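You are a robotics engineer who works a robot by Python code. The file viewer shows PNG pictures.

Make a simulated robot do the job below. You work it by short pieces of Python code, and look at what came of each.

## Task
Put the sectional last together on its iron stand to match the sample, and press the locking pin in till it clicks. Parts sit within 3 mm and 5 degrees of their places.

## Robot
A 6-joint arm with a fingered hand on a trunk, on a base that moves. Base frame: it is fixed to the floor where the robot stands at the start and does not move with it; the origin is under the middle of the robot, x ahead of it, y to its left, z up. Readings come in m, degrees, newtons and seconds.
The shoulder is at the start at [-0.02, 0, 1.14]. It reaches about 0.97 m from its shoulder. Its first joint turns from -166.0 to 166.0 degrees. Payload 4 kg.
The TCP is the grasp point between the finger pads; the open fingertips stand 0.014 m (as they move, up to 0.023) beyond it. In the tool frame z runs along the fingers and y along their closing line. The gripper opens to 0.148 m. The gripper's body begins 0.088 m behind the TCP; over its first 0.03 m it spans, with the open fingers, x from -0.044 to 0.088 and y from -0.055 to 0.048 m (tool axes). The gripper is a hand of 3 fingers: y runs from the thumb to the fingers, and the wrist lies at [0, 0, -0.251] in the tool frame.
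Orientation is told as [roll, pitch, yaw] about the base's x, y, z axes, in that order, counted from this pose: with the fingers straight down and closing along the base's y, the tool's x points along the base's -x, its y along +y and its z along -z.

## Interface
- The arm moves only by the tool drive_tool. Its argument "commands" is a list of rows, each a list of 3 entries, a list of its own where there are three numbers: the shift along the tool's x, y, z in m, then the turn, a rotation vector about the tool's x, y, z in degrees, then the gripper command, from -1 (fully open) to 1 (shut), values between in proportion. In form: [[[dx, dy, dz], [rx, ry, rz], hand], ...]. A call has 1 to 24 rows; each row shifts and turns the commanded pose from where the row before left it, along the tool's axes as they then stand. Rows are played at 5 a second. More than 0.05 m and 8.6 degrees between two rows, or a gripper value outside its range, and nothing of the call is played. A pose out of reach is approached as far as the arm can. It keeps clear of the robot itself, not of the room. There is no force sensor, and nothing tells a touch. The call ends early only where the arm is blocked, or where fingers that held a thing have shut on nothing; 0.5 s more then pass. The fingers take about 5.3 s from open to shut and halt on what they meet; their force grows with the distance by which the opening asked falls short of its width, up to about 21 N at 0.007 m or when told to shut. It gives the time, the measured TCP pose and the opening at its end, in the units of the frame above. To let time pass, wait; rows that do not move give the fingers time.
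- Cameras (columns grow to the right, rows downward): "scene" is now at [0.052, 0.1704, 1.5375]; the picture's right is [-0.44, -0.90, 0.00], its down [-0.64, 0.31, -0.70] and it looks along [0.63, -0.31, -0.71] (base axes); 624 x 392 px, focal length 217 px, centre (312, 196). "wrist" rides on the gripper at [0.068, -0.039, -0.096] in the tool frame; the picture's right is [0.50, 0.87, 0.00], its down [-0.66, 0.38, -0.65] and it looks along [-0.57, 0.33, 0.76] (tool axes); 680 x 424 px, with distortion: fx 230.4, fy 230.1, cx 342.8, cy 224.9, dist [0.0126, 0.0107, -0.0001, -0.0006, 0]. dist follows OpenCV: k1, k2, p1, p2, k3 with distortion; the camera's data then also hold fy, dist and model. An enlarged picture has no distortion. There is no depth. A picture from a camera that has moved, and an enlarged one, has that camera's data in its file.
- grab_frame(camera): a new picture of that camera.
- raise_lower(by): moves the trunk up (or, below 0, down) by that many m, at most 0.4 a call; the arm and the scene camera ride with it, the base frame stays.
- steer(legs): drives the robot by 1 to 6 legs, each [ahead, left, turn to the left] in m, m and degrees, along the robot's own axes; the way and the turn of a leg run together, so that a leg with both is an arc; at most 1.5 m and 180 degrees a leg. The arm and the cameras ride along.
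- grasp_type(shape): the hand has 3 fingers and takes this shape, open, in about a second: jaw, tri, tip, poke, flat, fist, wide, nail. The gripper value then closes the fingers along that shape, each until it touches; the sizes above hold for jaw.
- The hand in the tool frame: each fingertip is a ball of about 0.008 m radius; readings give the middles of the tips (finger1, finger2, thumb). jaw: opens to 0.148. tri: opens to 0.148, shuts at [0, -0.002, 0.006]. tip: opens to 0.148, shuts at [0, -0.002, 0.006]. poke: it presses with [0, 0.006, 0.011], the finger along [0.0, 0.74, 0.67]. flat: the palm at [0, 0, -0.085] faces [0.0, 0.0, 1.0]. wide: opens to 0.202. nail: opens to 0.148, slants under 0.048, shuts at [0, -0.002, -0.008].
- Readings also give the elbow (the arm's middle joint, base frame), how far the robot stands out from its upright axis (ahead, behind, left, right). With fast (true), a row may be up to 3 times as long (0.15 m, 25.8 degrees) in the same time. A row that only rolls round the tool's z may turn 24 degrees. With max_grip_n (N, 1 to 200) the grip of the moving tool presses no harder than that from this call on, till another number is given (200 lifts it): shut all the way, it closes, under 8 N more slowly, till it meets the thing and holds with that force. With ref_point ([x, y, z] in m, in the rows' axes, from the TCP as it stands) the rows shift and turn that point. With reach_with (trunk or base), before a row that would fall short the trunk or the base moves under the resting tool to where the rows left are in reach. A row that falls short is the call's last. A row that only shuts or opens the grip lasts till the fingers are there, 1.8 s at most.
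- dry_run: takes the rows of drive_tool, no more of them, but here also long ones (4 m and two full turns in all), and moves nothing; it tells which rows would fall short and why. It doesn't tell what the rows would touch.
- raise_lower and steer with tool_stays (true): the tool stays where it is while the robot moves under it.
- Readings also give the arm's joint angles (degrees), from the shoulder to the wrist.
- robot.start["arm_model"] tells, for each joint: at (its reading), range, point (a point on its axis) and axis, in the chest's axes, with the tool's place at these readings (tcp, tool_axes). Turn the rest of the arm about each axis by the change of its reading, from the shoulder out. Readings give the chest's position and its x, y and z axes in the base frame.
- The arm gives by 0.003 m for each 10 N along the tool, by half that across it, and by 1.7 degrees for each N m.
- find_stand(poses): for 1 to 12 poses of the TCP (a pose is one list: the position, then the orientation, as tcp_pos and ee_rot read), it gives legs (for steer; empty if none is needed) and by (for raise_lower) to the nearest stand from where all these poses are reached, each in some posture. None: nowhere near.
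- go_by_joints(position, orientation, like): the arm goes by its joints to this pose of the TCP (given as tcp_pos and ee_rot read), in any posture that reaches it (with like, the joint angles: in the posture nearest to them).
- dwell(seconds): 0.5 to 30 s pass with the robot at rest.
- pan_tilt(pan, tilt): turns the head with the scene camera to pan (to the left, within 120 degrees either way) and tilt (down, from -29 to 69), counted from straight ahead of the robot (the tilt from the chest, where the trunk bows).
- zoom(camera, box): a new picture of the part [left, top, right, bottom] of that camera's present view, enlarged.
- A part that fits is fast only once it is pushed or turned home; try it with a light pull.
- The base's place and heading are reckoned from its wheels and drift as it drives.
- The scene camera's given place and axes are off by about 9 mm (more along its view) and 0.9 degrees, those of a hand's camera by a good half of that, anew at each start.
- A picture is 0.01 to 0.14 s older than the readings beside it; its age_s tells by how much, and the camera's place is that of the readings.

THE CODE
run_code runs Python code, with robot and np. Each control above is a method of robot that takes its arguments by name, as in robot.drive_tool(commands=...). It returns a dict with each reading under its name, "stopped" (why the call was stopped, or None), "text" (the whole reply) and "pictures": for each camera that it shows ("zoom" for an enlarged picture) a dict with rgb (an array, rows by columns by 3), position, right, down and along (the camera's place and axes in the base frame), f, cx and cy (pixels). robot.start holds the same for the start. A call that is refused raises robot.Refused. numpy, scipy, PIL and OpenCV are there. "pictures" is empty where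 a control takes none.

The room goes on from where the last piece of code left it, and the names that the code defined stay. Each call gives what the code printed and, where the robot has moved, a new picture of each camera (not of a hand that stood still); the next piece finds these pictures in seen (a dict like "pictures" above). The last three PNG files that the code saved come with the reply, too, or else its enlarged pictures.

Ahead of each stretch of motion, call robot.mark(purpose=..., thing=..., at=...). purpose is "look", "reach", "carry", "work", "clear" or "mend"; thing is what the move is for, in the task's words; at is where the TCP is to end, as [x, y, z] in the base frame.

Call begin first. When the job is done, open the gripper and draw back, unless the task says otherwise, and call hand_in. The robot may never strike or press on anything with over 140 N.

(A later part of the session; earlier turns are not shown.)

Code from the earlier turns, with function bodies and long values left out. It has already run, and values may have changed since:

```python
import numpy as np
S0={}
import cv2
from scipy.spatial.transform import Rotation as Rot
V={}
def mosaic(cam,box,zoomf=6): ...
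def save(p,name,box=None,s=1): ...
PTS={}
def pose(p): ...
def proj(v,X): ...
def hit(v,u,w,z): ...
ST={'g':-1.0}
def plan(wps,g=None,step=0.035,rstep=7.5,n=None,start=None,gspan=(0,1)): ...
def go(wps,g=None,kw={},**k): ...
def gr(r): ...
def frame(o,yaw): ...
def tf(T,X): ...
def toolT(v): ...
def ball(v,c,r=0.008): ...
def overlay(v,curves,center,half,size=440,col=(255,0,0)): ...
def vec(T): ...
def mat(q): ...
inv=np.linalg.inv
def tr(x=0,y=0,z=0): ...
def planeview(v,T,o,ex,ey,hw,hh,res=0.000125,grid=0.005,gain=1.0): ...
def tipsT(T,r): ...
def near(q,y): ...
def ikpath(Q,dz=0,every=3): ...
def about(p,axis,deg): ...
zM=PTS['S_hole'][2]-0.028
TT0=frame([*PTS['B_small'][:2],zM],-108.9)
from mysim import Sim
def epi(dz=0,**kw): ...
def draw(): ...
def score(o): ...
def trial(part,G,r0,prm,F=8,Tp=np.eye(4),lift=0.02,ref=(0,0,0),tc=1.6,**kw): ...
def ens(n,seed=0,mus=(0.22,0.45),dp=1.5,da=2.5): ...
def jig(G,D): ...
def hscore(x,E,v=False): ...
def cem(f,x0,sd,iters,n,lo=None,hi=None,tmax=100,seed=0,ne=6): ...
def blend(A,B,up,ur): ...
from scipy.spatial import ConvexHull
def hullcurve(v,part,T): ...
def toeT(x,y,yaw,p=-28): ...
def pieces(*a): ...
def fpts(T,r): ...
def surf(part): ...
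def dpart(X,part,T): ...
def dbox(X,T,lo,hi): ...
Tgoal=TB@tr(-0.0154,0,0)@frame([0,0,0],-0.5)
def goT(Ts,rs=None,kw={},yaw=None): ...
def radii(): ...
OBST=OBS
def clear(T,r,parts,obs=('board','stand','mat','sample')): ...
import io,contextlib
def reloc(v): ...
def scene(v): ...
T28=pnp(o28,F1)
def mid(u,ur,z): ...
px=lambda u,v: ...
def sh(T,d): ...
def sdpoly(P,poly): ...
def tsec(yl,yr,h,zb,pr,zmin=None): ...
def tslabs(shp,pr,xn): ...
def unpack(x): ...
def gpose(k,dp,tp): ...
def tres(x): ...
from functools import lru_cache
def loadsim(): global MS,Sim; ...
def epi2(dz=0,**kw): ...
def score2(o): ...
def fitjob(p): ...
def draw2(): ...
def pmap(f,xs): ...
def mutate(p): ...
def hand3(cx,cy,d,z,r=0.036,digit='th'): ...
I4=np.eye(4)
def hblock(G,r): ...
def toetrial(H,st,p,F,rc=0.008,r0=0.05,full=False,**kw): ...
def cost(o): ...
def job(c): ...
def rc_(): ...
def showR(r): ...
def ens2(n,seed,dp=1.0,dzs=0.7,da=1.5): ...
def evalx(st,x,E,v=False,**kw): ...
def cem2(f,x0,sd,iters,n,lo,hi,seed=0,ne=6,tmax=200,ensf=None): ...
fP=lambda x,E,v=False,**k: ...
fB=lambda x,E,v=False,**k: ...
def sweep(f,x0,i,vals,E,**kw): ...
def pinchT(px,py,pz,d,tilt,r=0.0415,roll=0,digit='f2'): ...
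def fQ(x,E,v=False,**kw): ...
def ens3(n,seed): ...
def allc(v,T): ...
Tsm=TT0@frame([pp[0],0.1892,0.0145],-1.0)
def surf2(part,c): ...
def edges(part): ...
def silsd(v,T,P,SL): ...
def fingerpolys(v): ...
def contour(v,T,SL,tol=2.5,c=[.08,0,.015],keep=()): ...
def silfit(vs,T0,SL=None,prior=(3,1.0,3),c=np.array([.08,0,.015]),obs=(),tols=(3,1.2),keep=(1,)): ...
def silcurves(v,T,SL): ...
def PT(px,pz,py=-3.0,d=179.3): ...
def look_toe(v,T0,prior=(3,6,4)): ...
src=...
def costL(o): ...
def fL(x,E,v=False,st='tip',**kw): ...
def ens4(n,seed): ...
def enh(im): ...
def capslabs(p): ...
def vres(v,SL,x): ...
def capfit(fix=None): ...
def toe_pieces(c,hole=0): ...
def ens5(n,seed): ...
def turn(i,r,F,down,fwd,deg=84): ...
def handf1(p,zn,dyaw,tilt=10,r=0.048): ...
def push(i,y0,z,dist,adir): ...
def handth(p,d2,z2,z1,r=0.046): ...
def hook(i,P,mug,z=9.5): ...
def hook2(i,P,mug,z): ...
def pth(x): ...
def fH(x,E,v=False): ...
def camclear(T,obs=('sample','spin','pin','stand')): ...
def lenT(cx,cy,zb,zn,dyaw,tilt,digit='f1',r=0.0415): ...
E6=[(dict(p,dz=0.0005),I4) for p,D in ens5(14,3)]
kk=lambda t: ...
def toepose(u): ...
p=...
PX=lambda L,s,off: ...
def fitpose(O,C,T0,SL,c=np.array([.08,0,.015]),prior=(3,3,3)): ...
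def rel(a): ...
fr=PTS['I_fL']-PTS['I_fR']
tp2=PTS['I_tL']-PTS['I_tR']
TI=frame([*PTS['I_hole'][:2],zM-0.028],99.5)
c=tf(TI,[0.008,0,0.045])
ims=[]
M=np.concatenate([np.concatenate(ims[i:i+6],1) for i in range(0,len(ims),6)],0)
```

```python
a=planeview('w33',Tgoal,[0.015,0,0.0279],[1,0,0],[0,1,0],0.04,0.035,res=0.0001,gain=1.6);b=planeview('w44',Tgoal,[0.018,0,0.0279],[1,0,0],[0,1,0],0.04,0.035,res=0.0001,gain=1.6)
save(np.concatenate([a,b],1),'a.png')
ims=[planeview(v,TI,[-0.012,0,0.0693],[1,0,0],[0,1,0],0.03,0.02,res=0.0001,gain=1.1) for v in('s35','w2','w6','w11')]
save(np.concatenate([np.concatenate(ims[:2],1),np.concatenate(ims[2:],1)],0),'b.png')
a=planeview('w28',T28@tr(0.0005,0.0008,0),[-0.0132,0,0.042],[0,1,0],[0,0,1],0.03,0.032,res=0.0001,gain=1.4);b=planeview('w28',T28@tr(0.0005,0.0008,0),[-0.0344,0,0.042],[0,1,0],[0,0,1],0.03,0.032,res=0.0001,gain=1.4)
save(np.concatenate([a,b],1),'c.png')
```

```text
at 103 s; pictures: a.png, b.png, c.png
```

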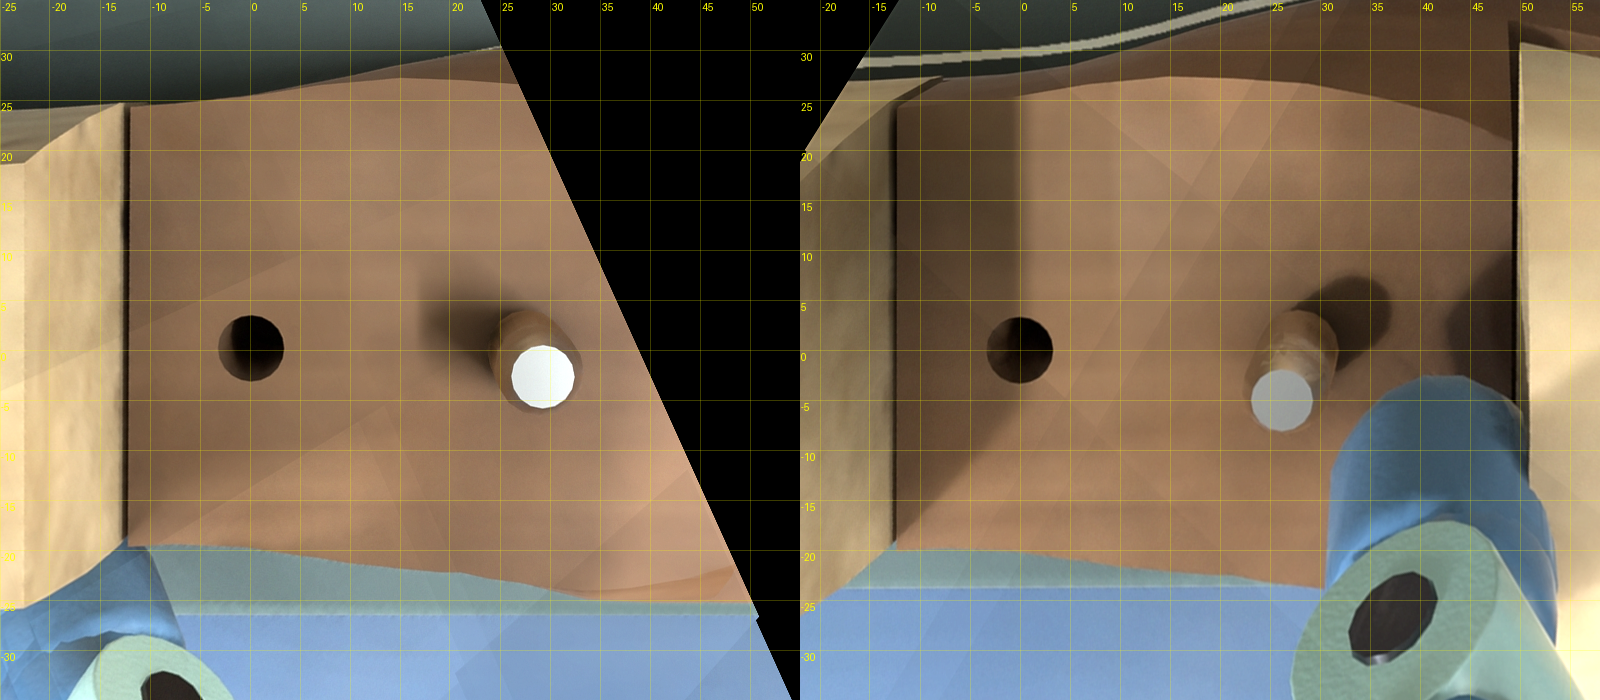

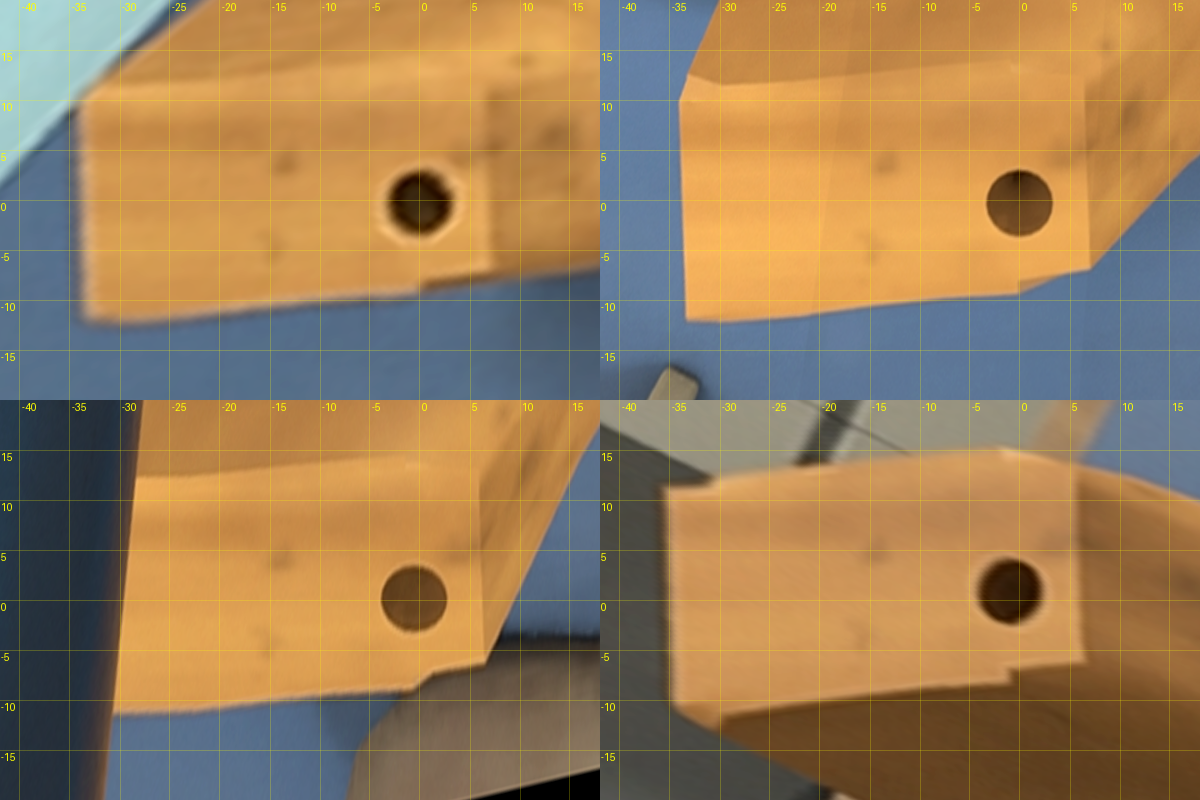

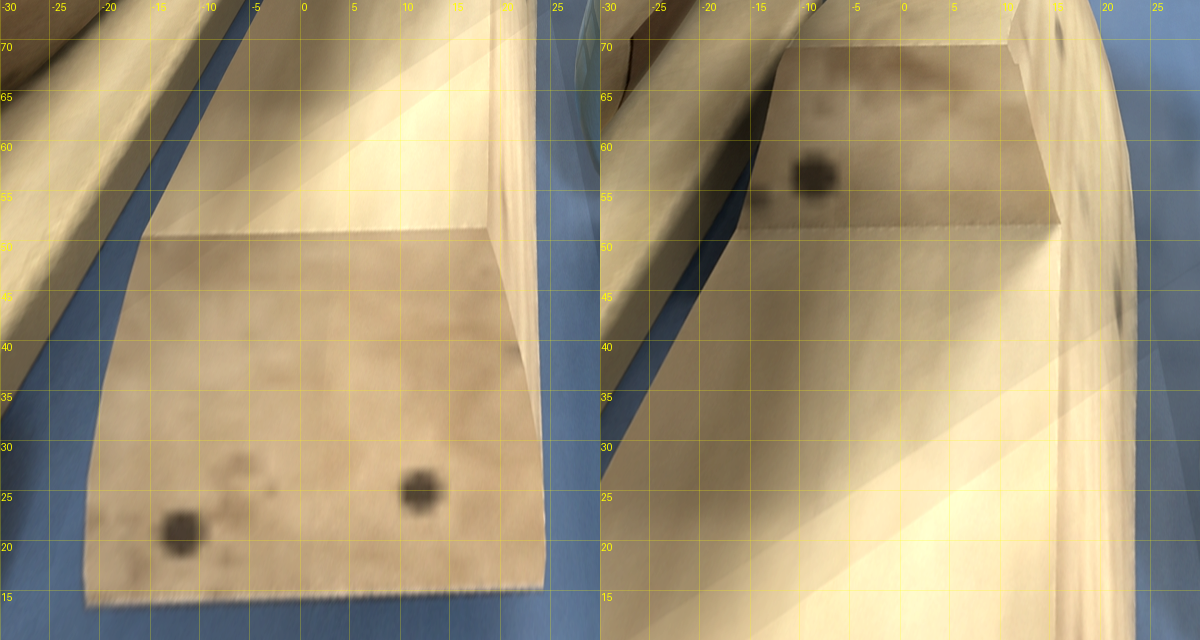

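```python
TI=frame([*PTS['I_hole'][:2],zM-0.028],101.0)
ims=[planeview(v,T,[0.02,0.002,0.052],[1,0,0],[0,0,1],0.032,0.024,res=0.00011,gain=1.1) for v,T in(('w11',TI),('w41',TI),('w3b',TI),('w6',TI),('w35',TI),('w36',Tsm))]
save(np.concatenate([np.concatenate(ims[:3],1),np.concatenate(ims[3:],1)],0),'a.png')
p=robot.grab_frame(camera='scene')['pictures']['scene'];save(p,'b.png',None,2);print(type(S0),list(S0)[:8],S0['position'],p['position']);save(S0,'c.png',None,2)
```

```text
Traceback (most recent call last):
  File "code149", line 4, in <module>
    p=robot.grab_frame(camera='scene')['pictures']['scene'];save(p,'b.png',None,2);print(type(S0),list(S0)[:8],S0['position'],p['position']);save(S0,'c.png',None,2)
                                                                                                               ~~^^^^^^^^^^^^
KeyError: 'position'
at 103 s; pictures: a.png, b.png
```

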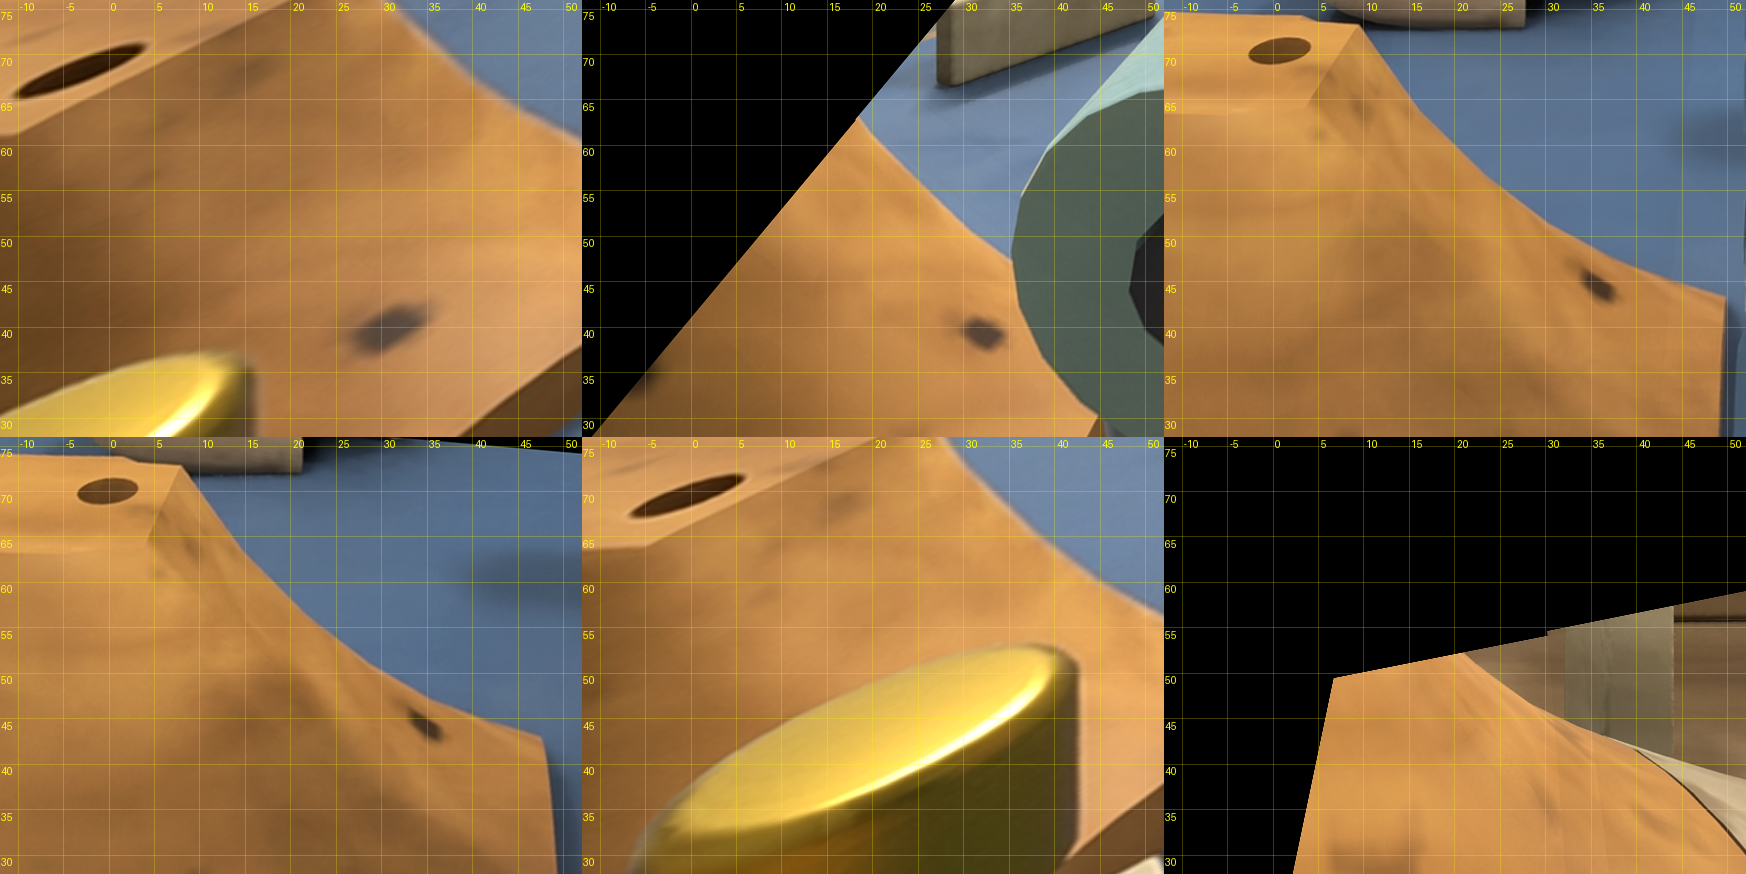

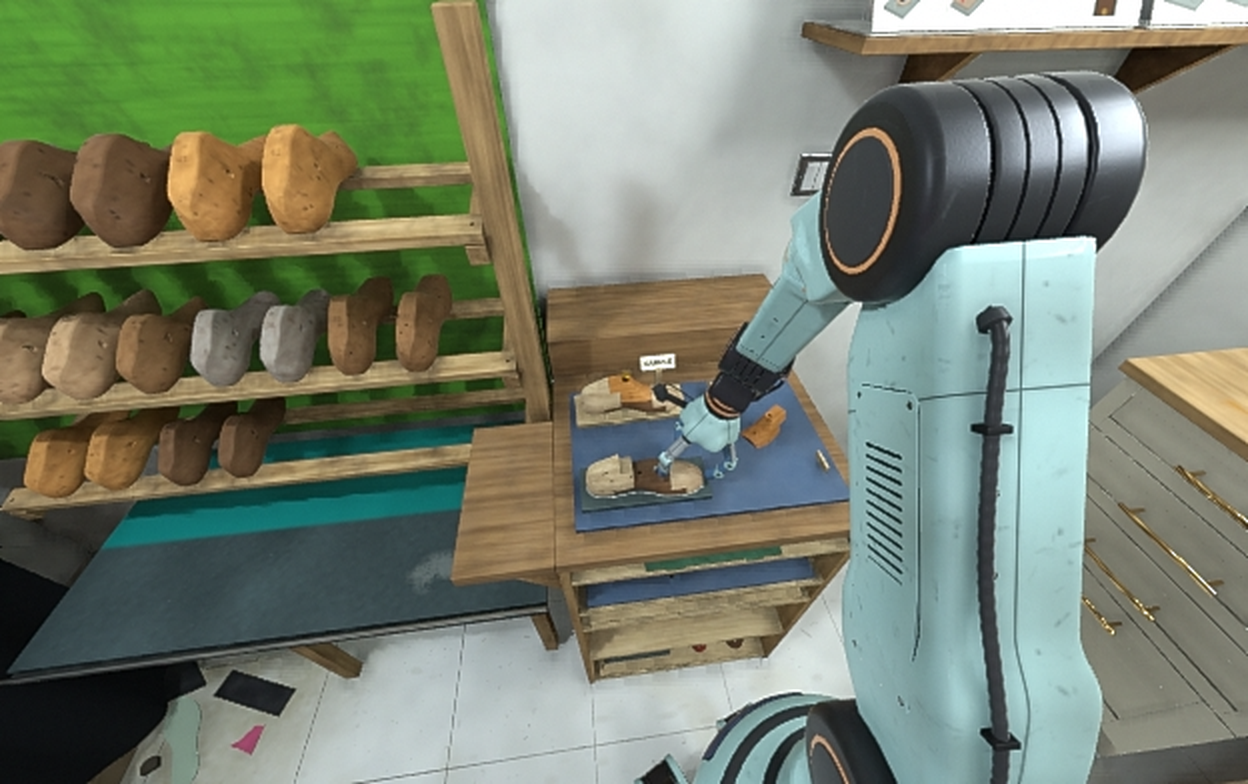

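```python
IX=np.array([-33.5,-20,-12.1,-6,0,7,14.5,21.7,29,36,43,49.3])
IL=np.array([22.5,23.6,24.3,24.7,25.5,26.6,27.3,27.1,26.6,25.2,23.5,20.8]);IR=-np.array([22.5,20.5,19.7,19.6,20,21,21.8,22.4,23.7,24.2,22.9,21.5])
IH=np.array([69.3,69.3,69.3,69.3,69.3,69.3,60.5,52,46.3,42.4,39.3,37])
def isec(i,zmin=28.2):
    c=(IL[i]+IR[i])/2;w=(IL[i]-IR[i])/2;t=np.array([0,0.243,0.565,0.8,0.93,1])
    A=np.array([1,0.922,0.775,0.637,0.56,0.52]);B=np.array([1,0.875,0.665,0.45,0.27,0.06]);u=np.interp(IX[i],[0,7,14.5,22],[0,0.26,0.7,1]);p=A*(1-u)+B*u
    if i==0: p=np.array([1,0.9,0.715,0.6,0.53,0.495])
    z=28.2+t*(IH[i]-28.2);k=z>=zmin-0.2
    return np.array([[IX[i],c+s*w*a,max(b,zmin)] for a,b in zip(p[k],z[k]) for s in(1,-1)])
ISL=[np.concatenate([isec(i,51.5) for i in(0,1,2)])]+[np.r_[isec(i),isec(i+1)] for i in range(2,11)]
SLI=[p*1e-3 for p in ISL]
def inst_pieces(c):
    hv=lambda P:(lambda Q:Q[ConvexHull(Q).vertices])(np.unique(P.round(3),axis=0))
    grp={8:[[0],[1],[2],[3],[4],[5],[6,7,8,9]],9:[[0],[1,2,3],[4,5],[6,7,8,9]]}.get(c[0],[[0],[1],[2],[3],[4],[5],[6],[7,8,9]])
    return [hv(np.concatenate([ISL[j] for j in g])) for g in grp]
def loadsim():
    global Sim,MS
    MS={};exec(src,MS);Sim=MS['Sim'];old=MS['pieces']
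    MS['pieces']=lru_cache(None)(lambda name,c,hole=0: inst_pieces(c) if name=='inst' else toe_pieces(c,hole) if name=='toe' and c[0]>=2 else old(name,(0 if c[0]>3 else c[0]%2,)+tuple(c[1:]),hole))
loadsim();surf2('inst',(2,0,1.0))
TI0=tr(0,0,-0.0282)
def itrial(x,p,v=False,**kw):
    p=dict(p,**kw);dz=p.pop('dz');H=tr(0,0,dz)@pinchT(x[0],x[1],x[2],x[3],x[4],r=0.0335)
    s=Sim('inst',TI0,H,0.035,**p).run(1.0,r=x[6]*1e-3,F=x[5]);a=s.state((0,0,28.2));s.run(0.6,tr(0,0,0.02)@H).run(0.25,tr(0.01,0.01,0.02)@H).run(0.25,tr(0,0,0.02)@H).run(0.4)
    T=s.T(s.pb);z=tf(T,[0,0,0.0282])[2]*1e3;tilt=np.degrees(np.arccos(min(1,T[2,2])))
    if v: print(p['mu'],a,'|',s.state((0,0,28.2)))
    return min(20,max(0,18-z)+tilt)
s=Sim('inst',TI0,tr(0,0,0.2),0.05,coarse=(8,0,1));print(s.m.body('p').mass,s.m.body('p').ipos*1e3)
x0=np.array([-8,2.4,7.5,0,40,10,29.5]);p0=dict(E6[0][0],k=2000,coarse=(8,0,1.0))
for mu in(0.2,0.22,0.24,0.26,0.28,0.3): itrial(x0,p0,True,mu=mu)
def mumin(x,**kw):
    lo,hi=0.14,0.46
    for i in range(5):
        m=(lo+hi)/2
        if itrial(x,p0,mu=m,**kw)<6: hi=m
        else: lo=m
    return round(hi,2)
for i,vals in[(0,[-11,-9.5,-8,-6,-4,-2,0]),(2,[5,6,7,8,9,10,12]),(3,[-4,-2,0,2,4,6]),(4,[30,35,40,45]),(5,[4,6,10,15]),(6,[26,28,30,31])]:
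    def g(v): x=x0.copy();x[i]=v;return mumin(x)
    print(i,dict(zip(vals,pmap(g,vals))))
print(pmap(lambda t:mumin(x0,tors=t),[0.0003,0.0006,0.001,0.005]),mumin(x0,coarse=(9,0,1.0)))
```

```text
[0.049] [ 5.7278  2.1168 45.2011]
0.2 ref [0.0, -0.0, -0.0] rpy [-0.0, -0.0, -0.0] r [30.0, 29.0, 30.0] tips [[-7.0, 28.0, 37.0], [27.0, 2.0, 66.0], [-7.0, -23.0, 37.0]] | ref [0.5, 3.9, -0.0] rpy [0.0, -0.0, -1.0] r [30.0, 29.0, 30.0] tips [[-7.0, 24.0, 57.0], [27.0, -1.0, 86.0], [-7.0, -27.0, 57.0]]
0.22 ref [0.0, -0.0, -0.0] rpy [-0.0, -0.0, -0.0] r [30.0, 29.0, 30.0] tips [[-7.0, 28.0, 37.0], [27.0, 2.0, 66.0], [-7.0, -23.0, 37.0]] | ref [0.6, 3.9, -0.0] rpy [0.0, -0.0, -1.0] r [30.0, 29.0, 30.0] tips [[-7.0, 24.0, 57.0], [27.0, -1.0, 86.0], [-7.0, -27.0, 57.0]]
0.24 ref [0.1, -0.0, -0.0] rpy [-0.0, -0.0, -0.0] r [30.0, 29.0, 30.0] tips [[-7.0, 28.0, 37.0], [27.0, 2.0, 66.0], [-7.0, -23.0, 37.0]] | ref [0.7, 3.9, -0.0] rpy [0.0, -0.0, -0.0] r [30.0, 29.0, 30.0] tips [[-7.0, 24.0, 57.0], [27.0, -1.0, 86.0], [-7.0, -27.0, 57.0]]
0.26 ref [0.1, -0.0, -0.0] rpy [0.0, -0.0, 0.0] r [30.0, 29.0, 30.0] tips [[-7.0, 28.0, 37.0], [27.0, 2.0, 66.0], [-7.0, -23.0, 37.0]] | ref [0.9, 3.9, -0.0] rpy [0.0, -0.0, -0.0] r [30.0, 29.0, 30.0] tips [[-8.0, 24.0, 57.0], [27.0, -1.0, 86.0], [-7.0, -27.0, 57.0]]
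0.28 ref [0.1, -0.0, -0.0] rpy [-0.0, -0.0, -0.0] r [30.0, 29.0, 30.0] tips [[-7.0, 28.0, 37.0], [27.0, 2.0, 66.0], [-7.0, -23.0, 37.0]] | ref [1.1, 3.9, -0.0] rpy [0.0, -0.0, -1.0] r [30.0, 29.0, 30.0] tips [[-8.0, 24.0, 57.0], [26.0, -1.0, 86.0], [-7.0, -27.0, 57.0]]
0.3 ref [0.1, -0.0, -0.0] rpy [-0.0, -0.0, -0.0] r [30.0, 29.0, 30.0] tips [[-7.0, 28.0, 37.0], [27.0, 2.0, 66.0], [-7.0, -23.0, 37.0]] | ref [1.1, 3.9, -0.0] rpy [0.0, -0.0, -0.0] r [30.0, 29.0, 30.0] tips [[-8.0, 24.0, 57.0], [26.0, -1.0, 86.0], [-7.0, -27.0, 57.0]]
0 {-11: 0.46, -9.5: 0.46, -8: 0.46, -6: 0.46, -4: 0.46, -2: 0.46, 0: 0.39}
2 {5: 0.46, 6: 0.46, 7: 0.46, 8: 0.46, 9: 0.46, 10: 0.46, 12: 0.46}
3 {-4: 0.46, -2: 0.46, 0: 0.46, 2: 0.46, 4: 0.46, 6: 0.46}
4 {30: 0.46, 35: 0.46, 40: 0.46, 45: 0.46}
5 {4: 0.46, 6: 0.46, 10: 0.46, 15: 0.46}
6 {26: 0.25, 28: 0.33, 30: 0.46, 31: 0.46}
[0.46, 0.46, 0.46, 0.46] 0.46
at 103 s; pictures: none, as the robot has not moved
```

```python
def hblockI(G,r):
    P=np.concatenate(fpts(G,r))
    for h in np.arange(26,-1,-1):
        X=P+[0,0,h*1e-3]
        if min(dpart(X,n,I4) for n in('heel','sole'))<6.0: return h+1
    return 0
def ntrial(x,p,D=I4,v=False,**kw):
    p=dict(p,**kw);dz=p.pop('dz');H=tr(0,0,dz)@TI0@jig(pinchT(x[0],x[1],x[2],x[3],x[4],r=0.025),D)
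    s=Sim('inst',TI0,H,0.032,**p).run(1.2,r=x[6]*1e-3,F=x[5]);a=s.state((0,0,28.2));s.run(0.6,tr(0,0,0.02)@H).run(0.1);T1=s.T(s.pb);s.run(0.25,tr(0.01,0.01,0.02)@H).run(0.25,tr(0,0,0.02)@H).run(0.3)
    T=s.T(s.pb);z=tf(T,[0,0,0.0282])[2]*1e3;rot=np.degrees(Rot.from_matrix(T[:3,:3]).magnitude());h=hblockI(inv(T)@s.T(s.hb),s.d.qpos[s.qa]) if z>12 else 30
    if v: print(p['mu'],p['k'],a[a.index('rpy'):a.index(' tips')],'|',s.state((0,0,28.2)),'h',h)
    return min(20,max(0,h-8)+0.15*rot)
def fN(x,E,v=False,**kw): return float(np.mean([ntrial(x,p,D,v,**kw) for p,D in E]))
def ens7(n,seed): return [(dict(p,dz=0.0005,mu=round(0.22+(p['mu']-0.18)*0.85,3)),D) for p,D in ens5(n,seed)]
E7=ens7(10,2);x0=np.array([-14.5,2.2,49,0,38,5,8]);print(fN(x0,E7,True))
mN,sN=cem2(fN,x0,[1.5,0.7,1.5,2,5,2,0.01],6,30,[-22,-2,38,-10,15,2,8],[-8,6,56,10,55,15,8],ne=8,tmax=150,ensf=ens7)
print(fN(mN,E7,True))
```

```text
0.284 2263 rpy [0.0, -0.0, -0.0] r [24.0, 23.0, 24.0] | ref [1.2, 0.7, 19.8] rpy [1.0, 0.0, -0.0] r [24.0, 23.0, 23.0] tips [[-16.0, 22.0, 48.0], [12.0, 3.0, 70.0], [-15.0, -19.0, 49.0]] h 7
0.312 1410 rpy [1.0, -0.0, -2.0] r [24.0, 22.0, 24.0] | ref [1.6, 1.1, 20.0] rpy [1.0, 0.0, -1.0] r [24.0, 22.0, 24.0] tips [[-16.0, 22.0, 49.0], [12.0, 3.0, 71.0], [-14.0, -19.0, 50.0]] h 6
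0.299 2500 rpy [1.0, 0.0, -3.0] r [24.0, 22.0, 24.0] | ref [0.8, 7.8, 17.5] rpy [20.0, 0.0, -9.0] r [24.0, 20.0, 22.0] tips [[-17.0, 20.0, 47.0], [11.0, 11.0, 71.0], [-10.0, -17.0, 61.0]] h 10
0.243 2500 rpy [1.0, 0.0, -1.0] r [24.0, 23.0, 24.0] | ref [1.8, 0.9, 20.5] rpy [1.0, 1.0, -1.0] r [24.0, 23.0, 24.0] tips [[-16.0, 22.0, 49.0], [11.0, 3.0, 71.0], [-15.0, -19.0, 49.0]] h 7
0.251 2500 rpy [-0.0, 0.0, 0.0] r [24.0, 23.0, 23.0] | ref [0.5, -0.9, 20.2] rpy [-0.0, 1.0, 0.0] r [24.0, 23.0, 23.0] tips [[-16.0, 22.0, 49.0], [12.0, 2.0, 70.0], [-15.0, -18.0, 49.0]] h 8
0.309 2500 rpy [1.0, 0.0, -3.0] r [24.0, 23.0, 23.0] | ref [1.0, 2.6, 20.3] rpy [4.0, 1.0, -3.0] r [24.0, 22.0, 23.0] tips [[-16.0, 21.0, 47.0], [12.0, 4.0, 70.0], [-14.0, -19.0, 51.0]] h 8
0.221 2500 rpy [0.0, 0.0, -2.0] r [24.0, 23.0, 24.0] | ref [1.7, 1.3, 20.4] rpy [0.0, 1.0, -2.0] r [24.0, 23.0, 23.0] tips [[-16.0, 22.0, 49.0], [11.0, 2.0, 71.0], [-15.0, -18.0, 49.0]] h 8
0.304 1395 rpy [0.0, -0.0, -1.0] r [24.0, 23.0, 24.0] | ref [1.0, 2.0, 19.9] rpy [2.0, 1.0, -1.0] r [24.0, 23.0, 23.0] tips [[-16.0, 22.0, 48.0], [12.0, 3.0, 70.0], [-15.0, -19.0, 50.0]] h 7
0.302 1410 rpy [0.0, -0.0, -1.0] r [25.0, 21.0, 24.0] | ref [-0.2, 2.9, 17.5] rpy [9.0, -1.0, -5.0] r [25.0, 19.0, 23.0] tips [[-16.0, 23.0, 49.0], [12.0, 8.0, 71.0], [-10.0, -18.0, 56.0]] h 5
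0.268 1375 rpy [0.0, 0.0, -1.0] r [24.0, 22.0, 24.0] | ref [0.5, 0.6, 20.0] rpy [0.0, 1.0, -1.0] r [24.0, 22.0, 24.0] tips [[-16.0, 23.0, 49.0], [11.0, 2.0, 71.0], [-15.0, -19.0, 49.0]] h 7
0.9390107591715587
0 4.3 [0.3 0.3 0.9 0.9 3.4 4.3] [-15.5   2.2  48.1  -0.5  36.4   5.    8. ] [1.5 0.6 1.4 1.7 4.2 1.8 0. ]
1 0.6 [0.4 0.6 0.7 0.8 2.  2. ] [-16.4   2.4  48.1  -0.6  35.6   4.6   8. ] [1.4 0.6 1.1 1.3 3.9 1.8 0. ]
2 0.8 [0.3 0.5 0.6 0.6 0.6 0.6] [-16.9   2.4  48.2  -0.   35.4   3.7   8. ] [1.3 0.5 0.8 1.2 3.4 1.7 0. ]
3 0.6 [0.3 0.3 0.3 0.4 0.4 0.4] [-15.7   2.3  48.6   0.2  34.5   2.5   8. ] [1.3 0.4 0.7 1.1 2.9 1.6 0. ]
4 0.3 [0.3 0.3 0.3 0.4 0.4 0.4] [-15.7   2.   48.5   0.5  33.9   2.1   8. ] [1.1 0.5 0.6 0.9 2.2 1.1 0. ]
0.284 2263 rpy [0.0, -0.0, 0.0] r [24.0, 24.0, 24.0] | ref [-0.5, 0.8, 19.3] rpy [2.0, 2.0, 1.0] r [24.0, 24.0, 24.0] tips [[-17.0, 22.0, 47.0], [13.0, 3.0, 69.0], [-15.0, -19.0, 49.0]] h 7
0.312 1410 rpy [0.0, 0.0, -1.0] r [24.0, 23.0, 24.0] | ref [0.5, 0.7, 19.7] rpy [1.0, 1.0, -0.0] r [24.0, 23.0, 24.0] tips [[-16.0, 22.0, 49.0], [13.0, 3.0, 69.0], [-15.0, -19.0, 49.0]] h 7
0.299 2500 rpy [0.0, 0.0, -1.0] r [24.0, 23.0, 24.0] | ref [0.0, -0.0, 20.0] rpy [0.0, 2.0, -1.0] r [24.0, 23.0, 24.0] tips [[-16.0, 23.0, 49.0], [13.0, 2.0, 69.0], [-15.0, -19.0, 49.0]] h 7
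0.243 2500 rpy [0.0, 0.0, -1.0] r [24.0, 23.0, 24.0] | ref [0.6, 0.5, 20.1] rpy [1.0, 2.0, -0.0] r [24.0, 23.0, 24.0] tips [[-16.0, 23.0, 49.0], [13.0, 3.0, 69.0], [-15.0, -19.0, 49.0]] h 8
0.251 2500 rpy [-0.0, 0.0, 1.0] r [24.0, 24.0, 24.0] | ref [-1.1, -0.8, 19.8] rpy [-0.0, 2.0, 0.0] r [24.0, 24.0, 24.0] tips [[-16.0, 22.0, 48.0], [13.0, 2.0, 69.0], [-15.0, -19.0, 48.0]] h 8
0.309 2500 rpy [0.0, 0.0, -1.0] r [24.0, 23.0, 24.0] | ref [0.2, 0.4, 20.0] rpy [0.0, 2.0, -1.0] r [24.0, 23.0, 24.0] tips [[-16.0, 22.0, 49.0], [13.0, 3.0, 69.0], [-15.0, -19.0, 49.0]] h 7
0.221 2500 rpy [0.0, 0.0, -1.0] r [24.0, 24.0, 24.0] | ref [0.4, 1.3, 19.8] rpy [0.0, 1.0, -1.0] r [24.0, 24.0, 24.0] tips [[-16.0, 23.0, 49.0], [13.0, 2.0, 69.0], [-16.0, -19.0, 49.0]] h 8
0.304 1395 rpy [0.0, 0.0, -1.0] r [24.0, 24.0, 24.0] | ref [-0.2, 1.5, 19.6] rpy [1.0, 2.0, -0.0] r [24.0, 24.0, 24.0] tips [[-16.0, 22.0, 48.0], [13.0, 3.0, 69.0], [-15.0, -19.0, 49.0]] h 7
0.302 1410 rpy [1.0, -0.0, -0.0] r [24.0, 22.0, 24.0] | ref [-0.1, 1.3, 19.6] rpy [2.0, 1.0, -0.0] r [25.0, 22.0, 24.0] tips [[-16.0, 23.0, 49.0], [13.0, 4.0, 69.0], [-14.0, -20.0, 51.0]] h 6
0.268 1375 rpy [-0.0, 0.0, -1.0] r [24.0, 23.0, 24.0] | ref [-0.6, 0.5, 19.8] rpy [0.0, 2.0, -1.0] r [24.0, 23.0, 24.0] tips [[-16.0, 23.0, 49.0], [13.0, 2.0, 69.0], [-15.0, -19.0, 49.0]] h 8
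0.30345075484874157
at 103 s; pictures: none, as the robot has not moved
```

```python
x0=np.array([-16,2.2,48.2,0,35,3,8]);E8=[(p,I4) for p,D in E7[:8]]
sweep(fN,x0,0,[-20,-19,-18,-17,-16,-15,-14,-13],E8)
sweep(fN,x0,2,[44,45,46,47,48,49,50,51],E8)
sweep(fN,x0,1,[-1,0,1,2,3,4,5],E8)
sweep(fN,x0,3,[-6,-4,-2,2,4,6],E8)
sweep(fN,x0,4,[24,27,30,33,38,42],E8)
sweep(fN,x0,5,[2,3,4,6],E8)
sweep(fN,x0,6,[20,22,23,24],E8)
for dg in('f2','f1','th'):
    G=pinchT(-16,2.2,48.2,0,35,r=0.025,digit=dg)
    for y0 in(-200,-20):
        qa=near(vec(TI@G),y0)
        for turn_ in(150,-210):
            P=[tr(*((Tgoal[:3,3]-TI[:3,3])*u))@about(TI[:3,3],[0,0,1],(turn_-0.4)*u)@TI@G for u in np.linspace(0,1,25)]
            with contextlib.redirect_stdout(io.StringIO()): J=ikpath(list(np.linspace(ST['cmd'],qa,20))+[vec(T) for T in P])
            print(dg,qa.round(2),turn_,J[[19,25,31,37,44]][:,[0,1,3,4,5,6]].round().astype(int).tolist())
```

```text
0 {'-20': 0.5, '-19': 0.4, '-18': 0.4, '-17': 0.3, '-16': 0.2, '-15': 0.2, '-14': 0.3, '-13': 0.3}
2 {'44': 2.7, '45': 2.0, '46': 1.7, '47': 1.2, '48': 0.2, '49': 0.3, '50': 12.6, '51': 20.0}
1 {'-1': 1.0, '0': 0.6, '1': 0.2, '2': 0.2, '3': 0.3, '4': 0.3, '5': 0.5}
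3 {'-6': 2.8, '-4': 1.8, '-2': 1.4, '2': 0.3, '4': 5.0, '6': 9.0}
4 {'24': 2.4, '27': 0.7, '30': 0.3, '33': 0.2, '38': 0.2, '42': 1.4}
5 {'2': 0.2, '3': 0.2, '4': 0.2, '6': 0.3}
6 {'20': 0.2, '22': 0.2, '23': 0.3, '24': 4.3}
f2 [   0.65   -0.22    0.91   19.3   -29.78 -294.18] 150 [[44, 60, 58, 23, 88, 147], [34, 58, 60, 11, 92, 130], [20, 51, 69, -3, 88, 112], [4, 43, 84, -17, 78, 97], [-13, 34, 102, -34, 64, 85]]
f2 [   0.65   -0.22    0.91   19.3   -29.78 -294.18] -210 [[44, 60, 58, 23, 88, 147], [46, 41, 99, 48, 57, 162], [33, 23, 134, 117, 26, 151], [-1, 20, 135, 257, 26, 87], [-13, 34, 102, 326, 64, 85]]
f2 [  0.65  -0.22   0.91  19.3  -29.78  65.82] 150 [[44, 60, 58, 23, 88, -213], [34, 58, 60, 11, 92, -230], [20, 51, 69, -3, 88, -248], [4, 43, 84, -17, 78, -263], [-13, 34, 102, -34, 64, -275]]
f2 [  0.65  -0.22   0.91  19.3  -29.78  65.82] -210 [[44, 60, 58, 23, 88, -213], [46, 41, 99, 48, 57, -198], [33, 23, 134, 117, 26, -209], [-1, 20, 135, 257, 26, -273], [-13, 34, 102, 326, 64, -275]]
f1 [  0.65  -0.22   0.91  19.3   29.78 -43.82] 150 [[44, 60, 58, 23, 88, -93], [34, 58, 60, 11, 92, -110], [20, 51, 69, -3, 88, -128], [4, 43, 84, -17, 78, -143], [-13, 34, 102, -34, 64, -155]]
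f1 [  0.65  -0.22   0.91  19.3   29.78 -43.82] -210 [[44, 60, 58, 23, 88, -93], [46, 41, 99, 48, 57, -78], [33, 23, 134, 117, 26, -89], [-1, 20, 135, 257, 26, -153], [-13, 34, 102, 326, 64, -155]]
f1 [  0.65  -0.22   0.91  19.3   29.78 -43.82] 150 [[44, 60, 58, 23, 88, -93], [34, 58, 60, 11, 92, -110], [20, 51, 69, -3, 88, -128], [4, 43, 84, -17, 78, -143], [-13, 34, 102, -34, 64, -155]]
f1 [  0.65  -0.22   0.91  19.3   29.78 -43.82] -210 [[44, 60, 58, 23, 88, -93], [46, 41, 99, 48, 57, -78], [33, 23, 134, 117, 26, -89], [-1, 20, 135, 257, 26, -153], [-13, 34, 102, 326, 64, -155]]
th [   0.65   -0.22    0.91  -35.      0.   -169.  ] 150 [[44, 60, 58, 23, 88, 27], [34, 58, 60, 11, 92, 10], [20, 51, 69, -3, 88, -8], [4, 43, 84, -17, 78, -23], [-13, 34, 102, -34, 64, -35]]
th [   0.65   -0.22    0.91  -35.      0.   -169.  ] -210 [[44, 60, 58, 23, 88, 27], [46, 41, 99, 48, 57, 42], [33, 23, 134, 117, 26, 31], [-1, 20, 135, 257, 26, -33], [-13, 34, 102, 326, 64, -35]]
th [   0.65   -0.22    0.91  -35.      0.   -169.  ] 150 [[44, 60, 58, 23, 88, 27], [34, 58, 60, 11, 92, 10], [20, 51, 69, -3, 88, -8], [4, 43, 84, -17, 78, -23], [-13, 34, 102, -34, 64, -35]]
th [   0.65   -0.22    0.91  -35.      0.   -169.  ] -210 [[44, 60, 58, 23, 88, 27], [46, 41, 99, 48, 57, 42], [33, 23, 134, 117, 26, 31], [-1, 20, 135, 257, 26, -33], [-13, 34, 102, 326, 64, -35]]
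at 103 s; pictures: none, as the robot has not moved
```

```python
p=robot.grab_frame(camera='scene')['pictures']['scene'];V['sf']=dict(p,cam='scene')
print('table back',[(tf(inv(TT0),hit('sf',u/2,w/2,zM-0.004))*1e3).round() for u,w in[(556,375),(700,362)]],(tf(inv(TT0),PTS['mat_FR'])*1e3).round())
GI=pinchT(-16,2.2,47.8,-0.5,35,r=0.025,digit='th')
q0=ST['cmd'].copy();qh=near(vec(TI@tr(-0.008,0,0.026)@GI),-170);print(q0,qh)
wps=[q0+[0,0,0.022,0,0,0],np.r_[q0[:2]*0.85+qh[:2]*0.15,q0[2]+0.06,(q0[3:]*0.85+qh[3:]*0.15)],np.r_[q0[:2]*0.35+qh[:2]*0.65,q0[2]+0.068,(q0[3:]*0.3+qh[3:]*0.7)],np.r_[qh[:2]+[0,0.003],qh[2]+0.018,qh[3:]],qh]
rows,Q=plan(wps,gr(0.034),start=q0,step=0.025,gspan=(0.15,0.8))
OBST['ptoe']=lambda X:dbox(X,TT0,[140,140,0],[215,205,40]);OBST['prop']=lambda X:dbox(X,TT0,[245,150,0],[280,200,26])
for q,rw in zip(Q[1:],rows): print(q.round(3),clear(mat(q),(1-rw[2])*0.148/4+0.008,[('toe',Tgoal),('inst',TI)],obs=('pin','pegs','ptoe','prop','mat')),camclear(mat(q),('sample','spin','pin','sign')))
ikpath(Q);print(clear(TI@GI,0.034,[('inst',TI)],obs=('pin','ptoe','prop','mat')))
```

```text
table back [array([-156.,  318.,   -4.]), array([177., 317.,  -4.])] [351. 247.  -1.]
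[   0.63     -0.0104    0.9192  -10.6009   12.0997 -170.8981] [   0.649    -0.2279    0.931   -35.        0.     -169.5   ]
[   0.63    -0.01     0.931  -10.601   12.1   -170.898] toe[38, 8, 6] inst[137, 124, 199] pin 36 pegs 5 ptoe 95 prop 187 mat 32 cam 102 body 75
[   0.63    -0.015    0.955  -11.072   11.866 -170.871] toe[55, 26, 26] inst[144, 130, 202] pin 40 pegs 26 ptoe 101 prop 191 mat 55 cam 123 body 92
[   0.632   -0.031    0.973  -12.846   10.987 -170.77 ] toe[74, 49, 46] inst[141, 125, 194] pin 36 pegs 51 ptoe 98 prop 184 mat 73 cam 142 body 103
[   0.634   -0.053    0.981  -15.452    9.694 -170.62 ] toe[89, 68, 62] inst[129, 114, 178] pin 29 pegs 69 ptoe 88 prop 167 mat 82 cam 140 body 105
[   0.636   -0.077    0.984  -18.47     8.197 -170.447] toe[102, 87, 74] inst[116, 101, 160] pin 29 pegs 83 ptoe 78 prop 148 mat 85 cam 136 body 103
[   0.638   -0.101    0.986  -21.555    6.668 -170.27 ] toe[117, 106, 88] inst[104, 91, 144] pin 29 pegs 101 ptoe 72 prop 129 mat 87 cam 136 body 106
[   0.64    -0.125    0.987  -24.582    5.166 -170.097] toe[133, 126, 103] inst[87, 77, 130] pin 34 pegs 122 ptoe 67 prop 111 mat 89 cam 136 body 114
[   0.642   -0.149    0.987  -27.425    3.757 -169.934] toe[150, 147, 121] inst[72, 63, 116] pin 48 pegs 144 ptoe 62 prop 95 mat 90 cam 137 body 124
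[   0.644   -0.173    0.984  -30.03     2.464 -169.785] toe[167, 166, 138] inst[58, 51, 97] pin 63 pegs 165 ptoe 55 prop 78 mat 87 cam 141 body 135
[   0.647   -0.196    0.975  -32.424    1.277 -169.648] toe[183, 183, 153] inst[44, 40, 76] pin 71 pegs 183 ptoe 47 prop 61 mat 79 cam 143 body 143
[   0.648   -0.216    0.962  -34.386    0.304 -169.535] toe[197, 198, 165] inst[30, 28, 56] pin 80 pegs 198 ptoe 43 prop 44 mat 66 cam 145 body 150
[   0.649   -0.227    0.941  -35.       0.    -169.5  ] toe[203, 205, 168] inst[12, 14, 34] pin 85 pegs 204 ptoe 41 prop 24 mat 45 cam 139 body 148
[   0.649   -0.228    0.931  -35.       0.    -169.5  ] toe[203, 205, 166] inst[8, 11, 24] pin 84 pegs 203 ptoe 40 prop 16 mat 35 cam 134 body 145
[[23, 24, 121, 38, 30, 23], [27, 20, 116, 31, 41, 29], [36, 29, 98, 27, 61, 27], [42, 43, 76, 24, 80, 28], [45, 58, 57, 23, 92, 28], [45, 59, 56, 23, 91, 28]]
inst[5, 5, 7] pin 77 ptoe 34 prop -2 mat 9
at 103 s; pictures: none, as the robot has not moved
```

```python
c=tf(TT0,[0.27,0.15,0.01]);P=fpts(TI@GI,0.034)
cs=lambda v:[ball(v,P[0][0]),ball(v,P[0][6]),ball(v,P[0][12]),P[0]]
save(np.concatenate([overlay(v,cs(v),c,0.06,560) for v in('s35','w2','w0')],1),'a.png')
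print((tf(inv(TT0),P[0][[0,6,12]])*1e3).round())
save(np.concatenate([planeview(v,TT0,[0.27,0.165,z],[1,0,0],[0,1,0],0.04,0.04,res=0.00016,grid=0.01) for v,z in(('s35',0.0),('s35',0.023),('w2',0.023))],1),'b.png')
```

```text
[[255. 130.  17.]
 [265. 147.  32.]
 [282. 173.  55.]]
at 103 s; pictures: a.png, b.png
```

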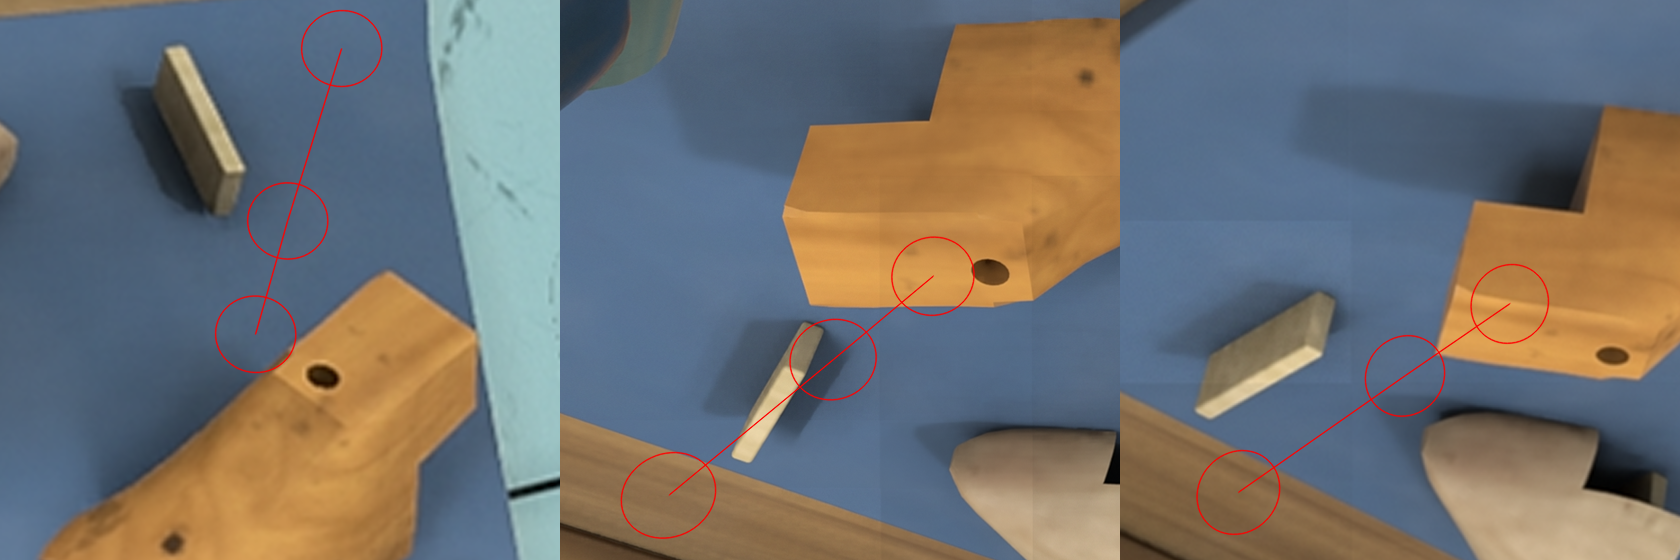

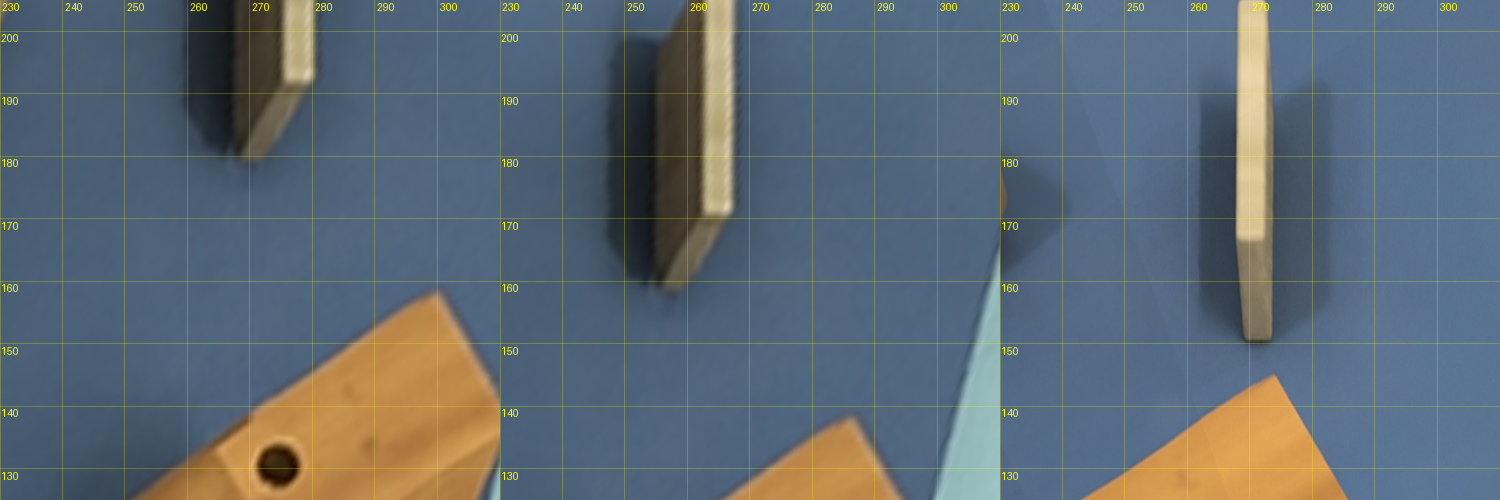

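```python
OBST['prop']=lambda X:dbox(X,TT0,[265,177,0],[275,214,15])
robot.mark(purpose='reach',thing='instep',at=[float(x) for x in (TI@GI)[:3,3]])
go(wps,gr(0.034),start=q0,step=0.025,gspan=(0.15,0.8),n=15)
V['w47']=mosaic('wrist',[100,0,640,400],4);scene('s47');print(radii())
save(overlay('w47',silcurves('w47',TI,SLI)+[ball('w47',p) for p in tipsT(toolT('w47'),0.034)],tf(TI,[0.005,0,.05]),0.07,1100),'a.png');save(V['w47'],'b.png',None,0.6)
```

```text
{'stopped': None, 'clock': 106.6, 'tcp_pos': [0.6513, -0.2285, 0.9303], 'ee_rot': [-35.0, 0.3, -169.8], 'opening': 0.0505, 'fingertips': [[0.0296, 0.0171, 0.0063], [-0.0299, 0.0156, 0.0058], [-0.0005, -0.0341, 0.0061]], 'joint angles': [44.7, 58.7, 0.0, 56.0, 23.6, 91.1, 28.0], 'chest position': [0.1661, 0.0998, 1.1433]}
['I_hole', 'I_knot', 'I_fL', 'I_fR', 'P_top', 'mat_NL', 'mat_NR', 'box_NR', 'box_NL', 'O_k', 'Q_b', 'Q_i', 'A_pI']
locate s47 13 [0.2 0.5 0.1 1.  0.5 0.3 0.4 0.3 0.2 0.7 0.6 0.4 0.8] [-0.1  0.2  0.1]
(array([34.2, 33.7, 34.1]), array([6.3, 5.8, 6.1]))
at 107 s; pictures: scene, wrist, a.png, b.png
```

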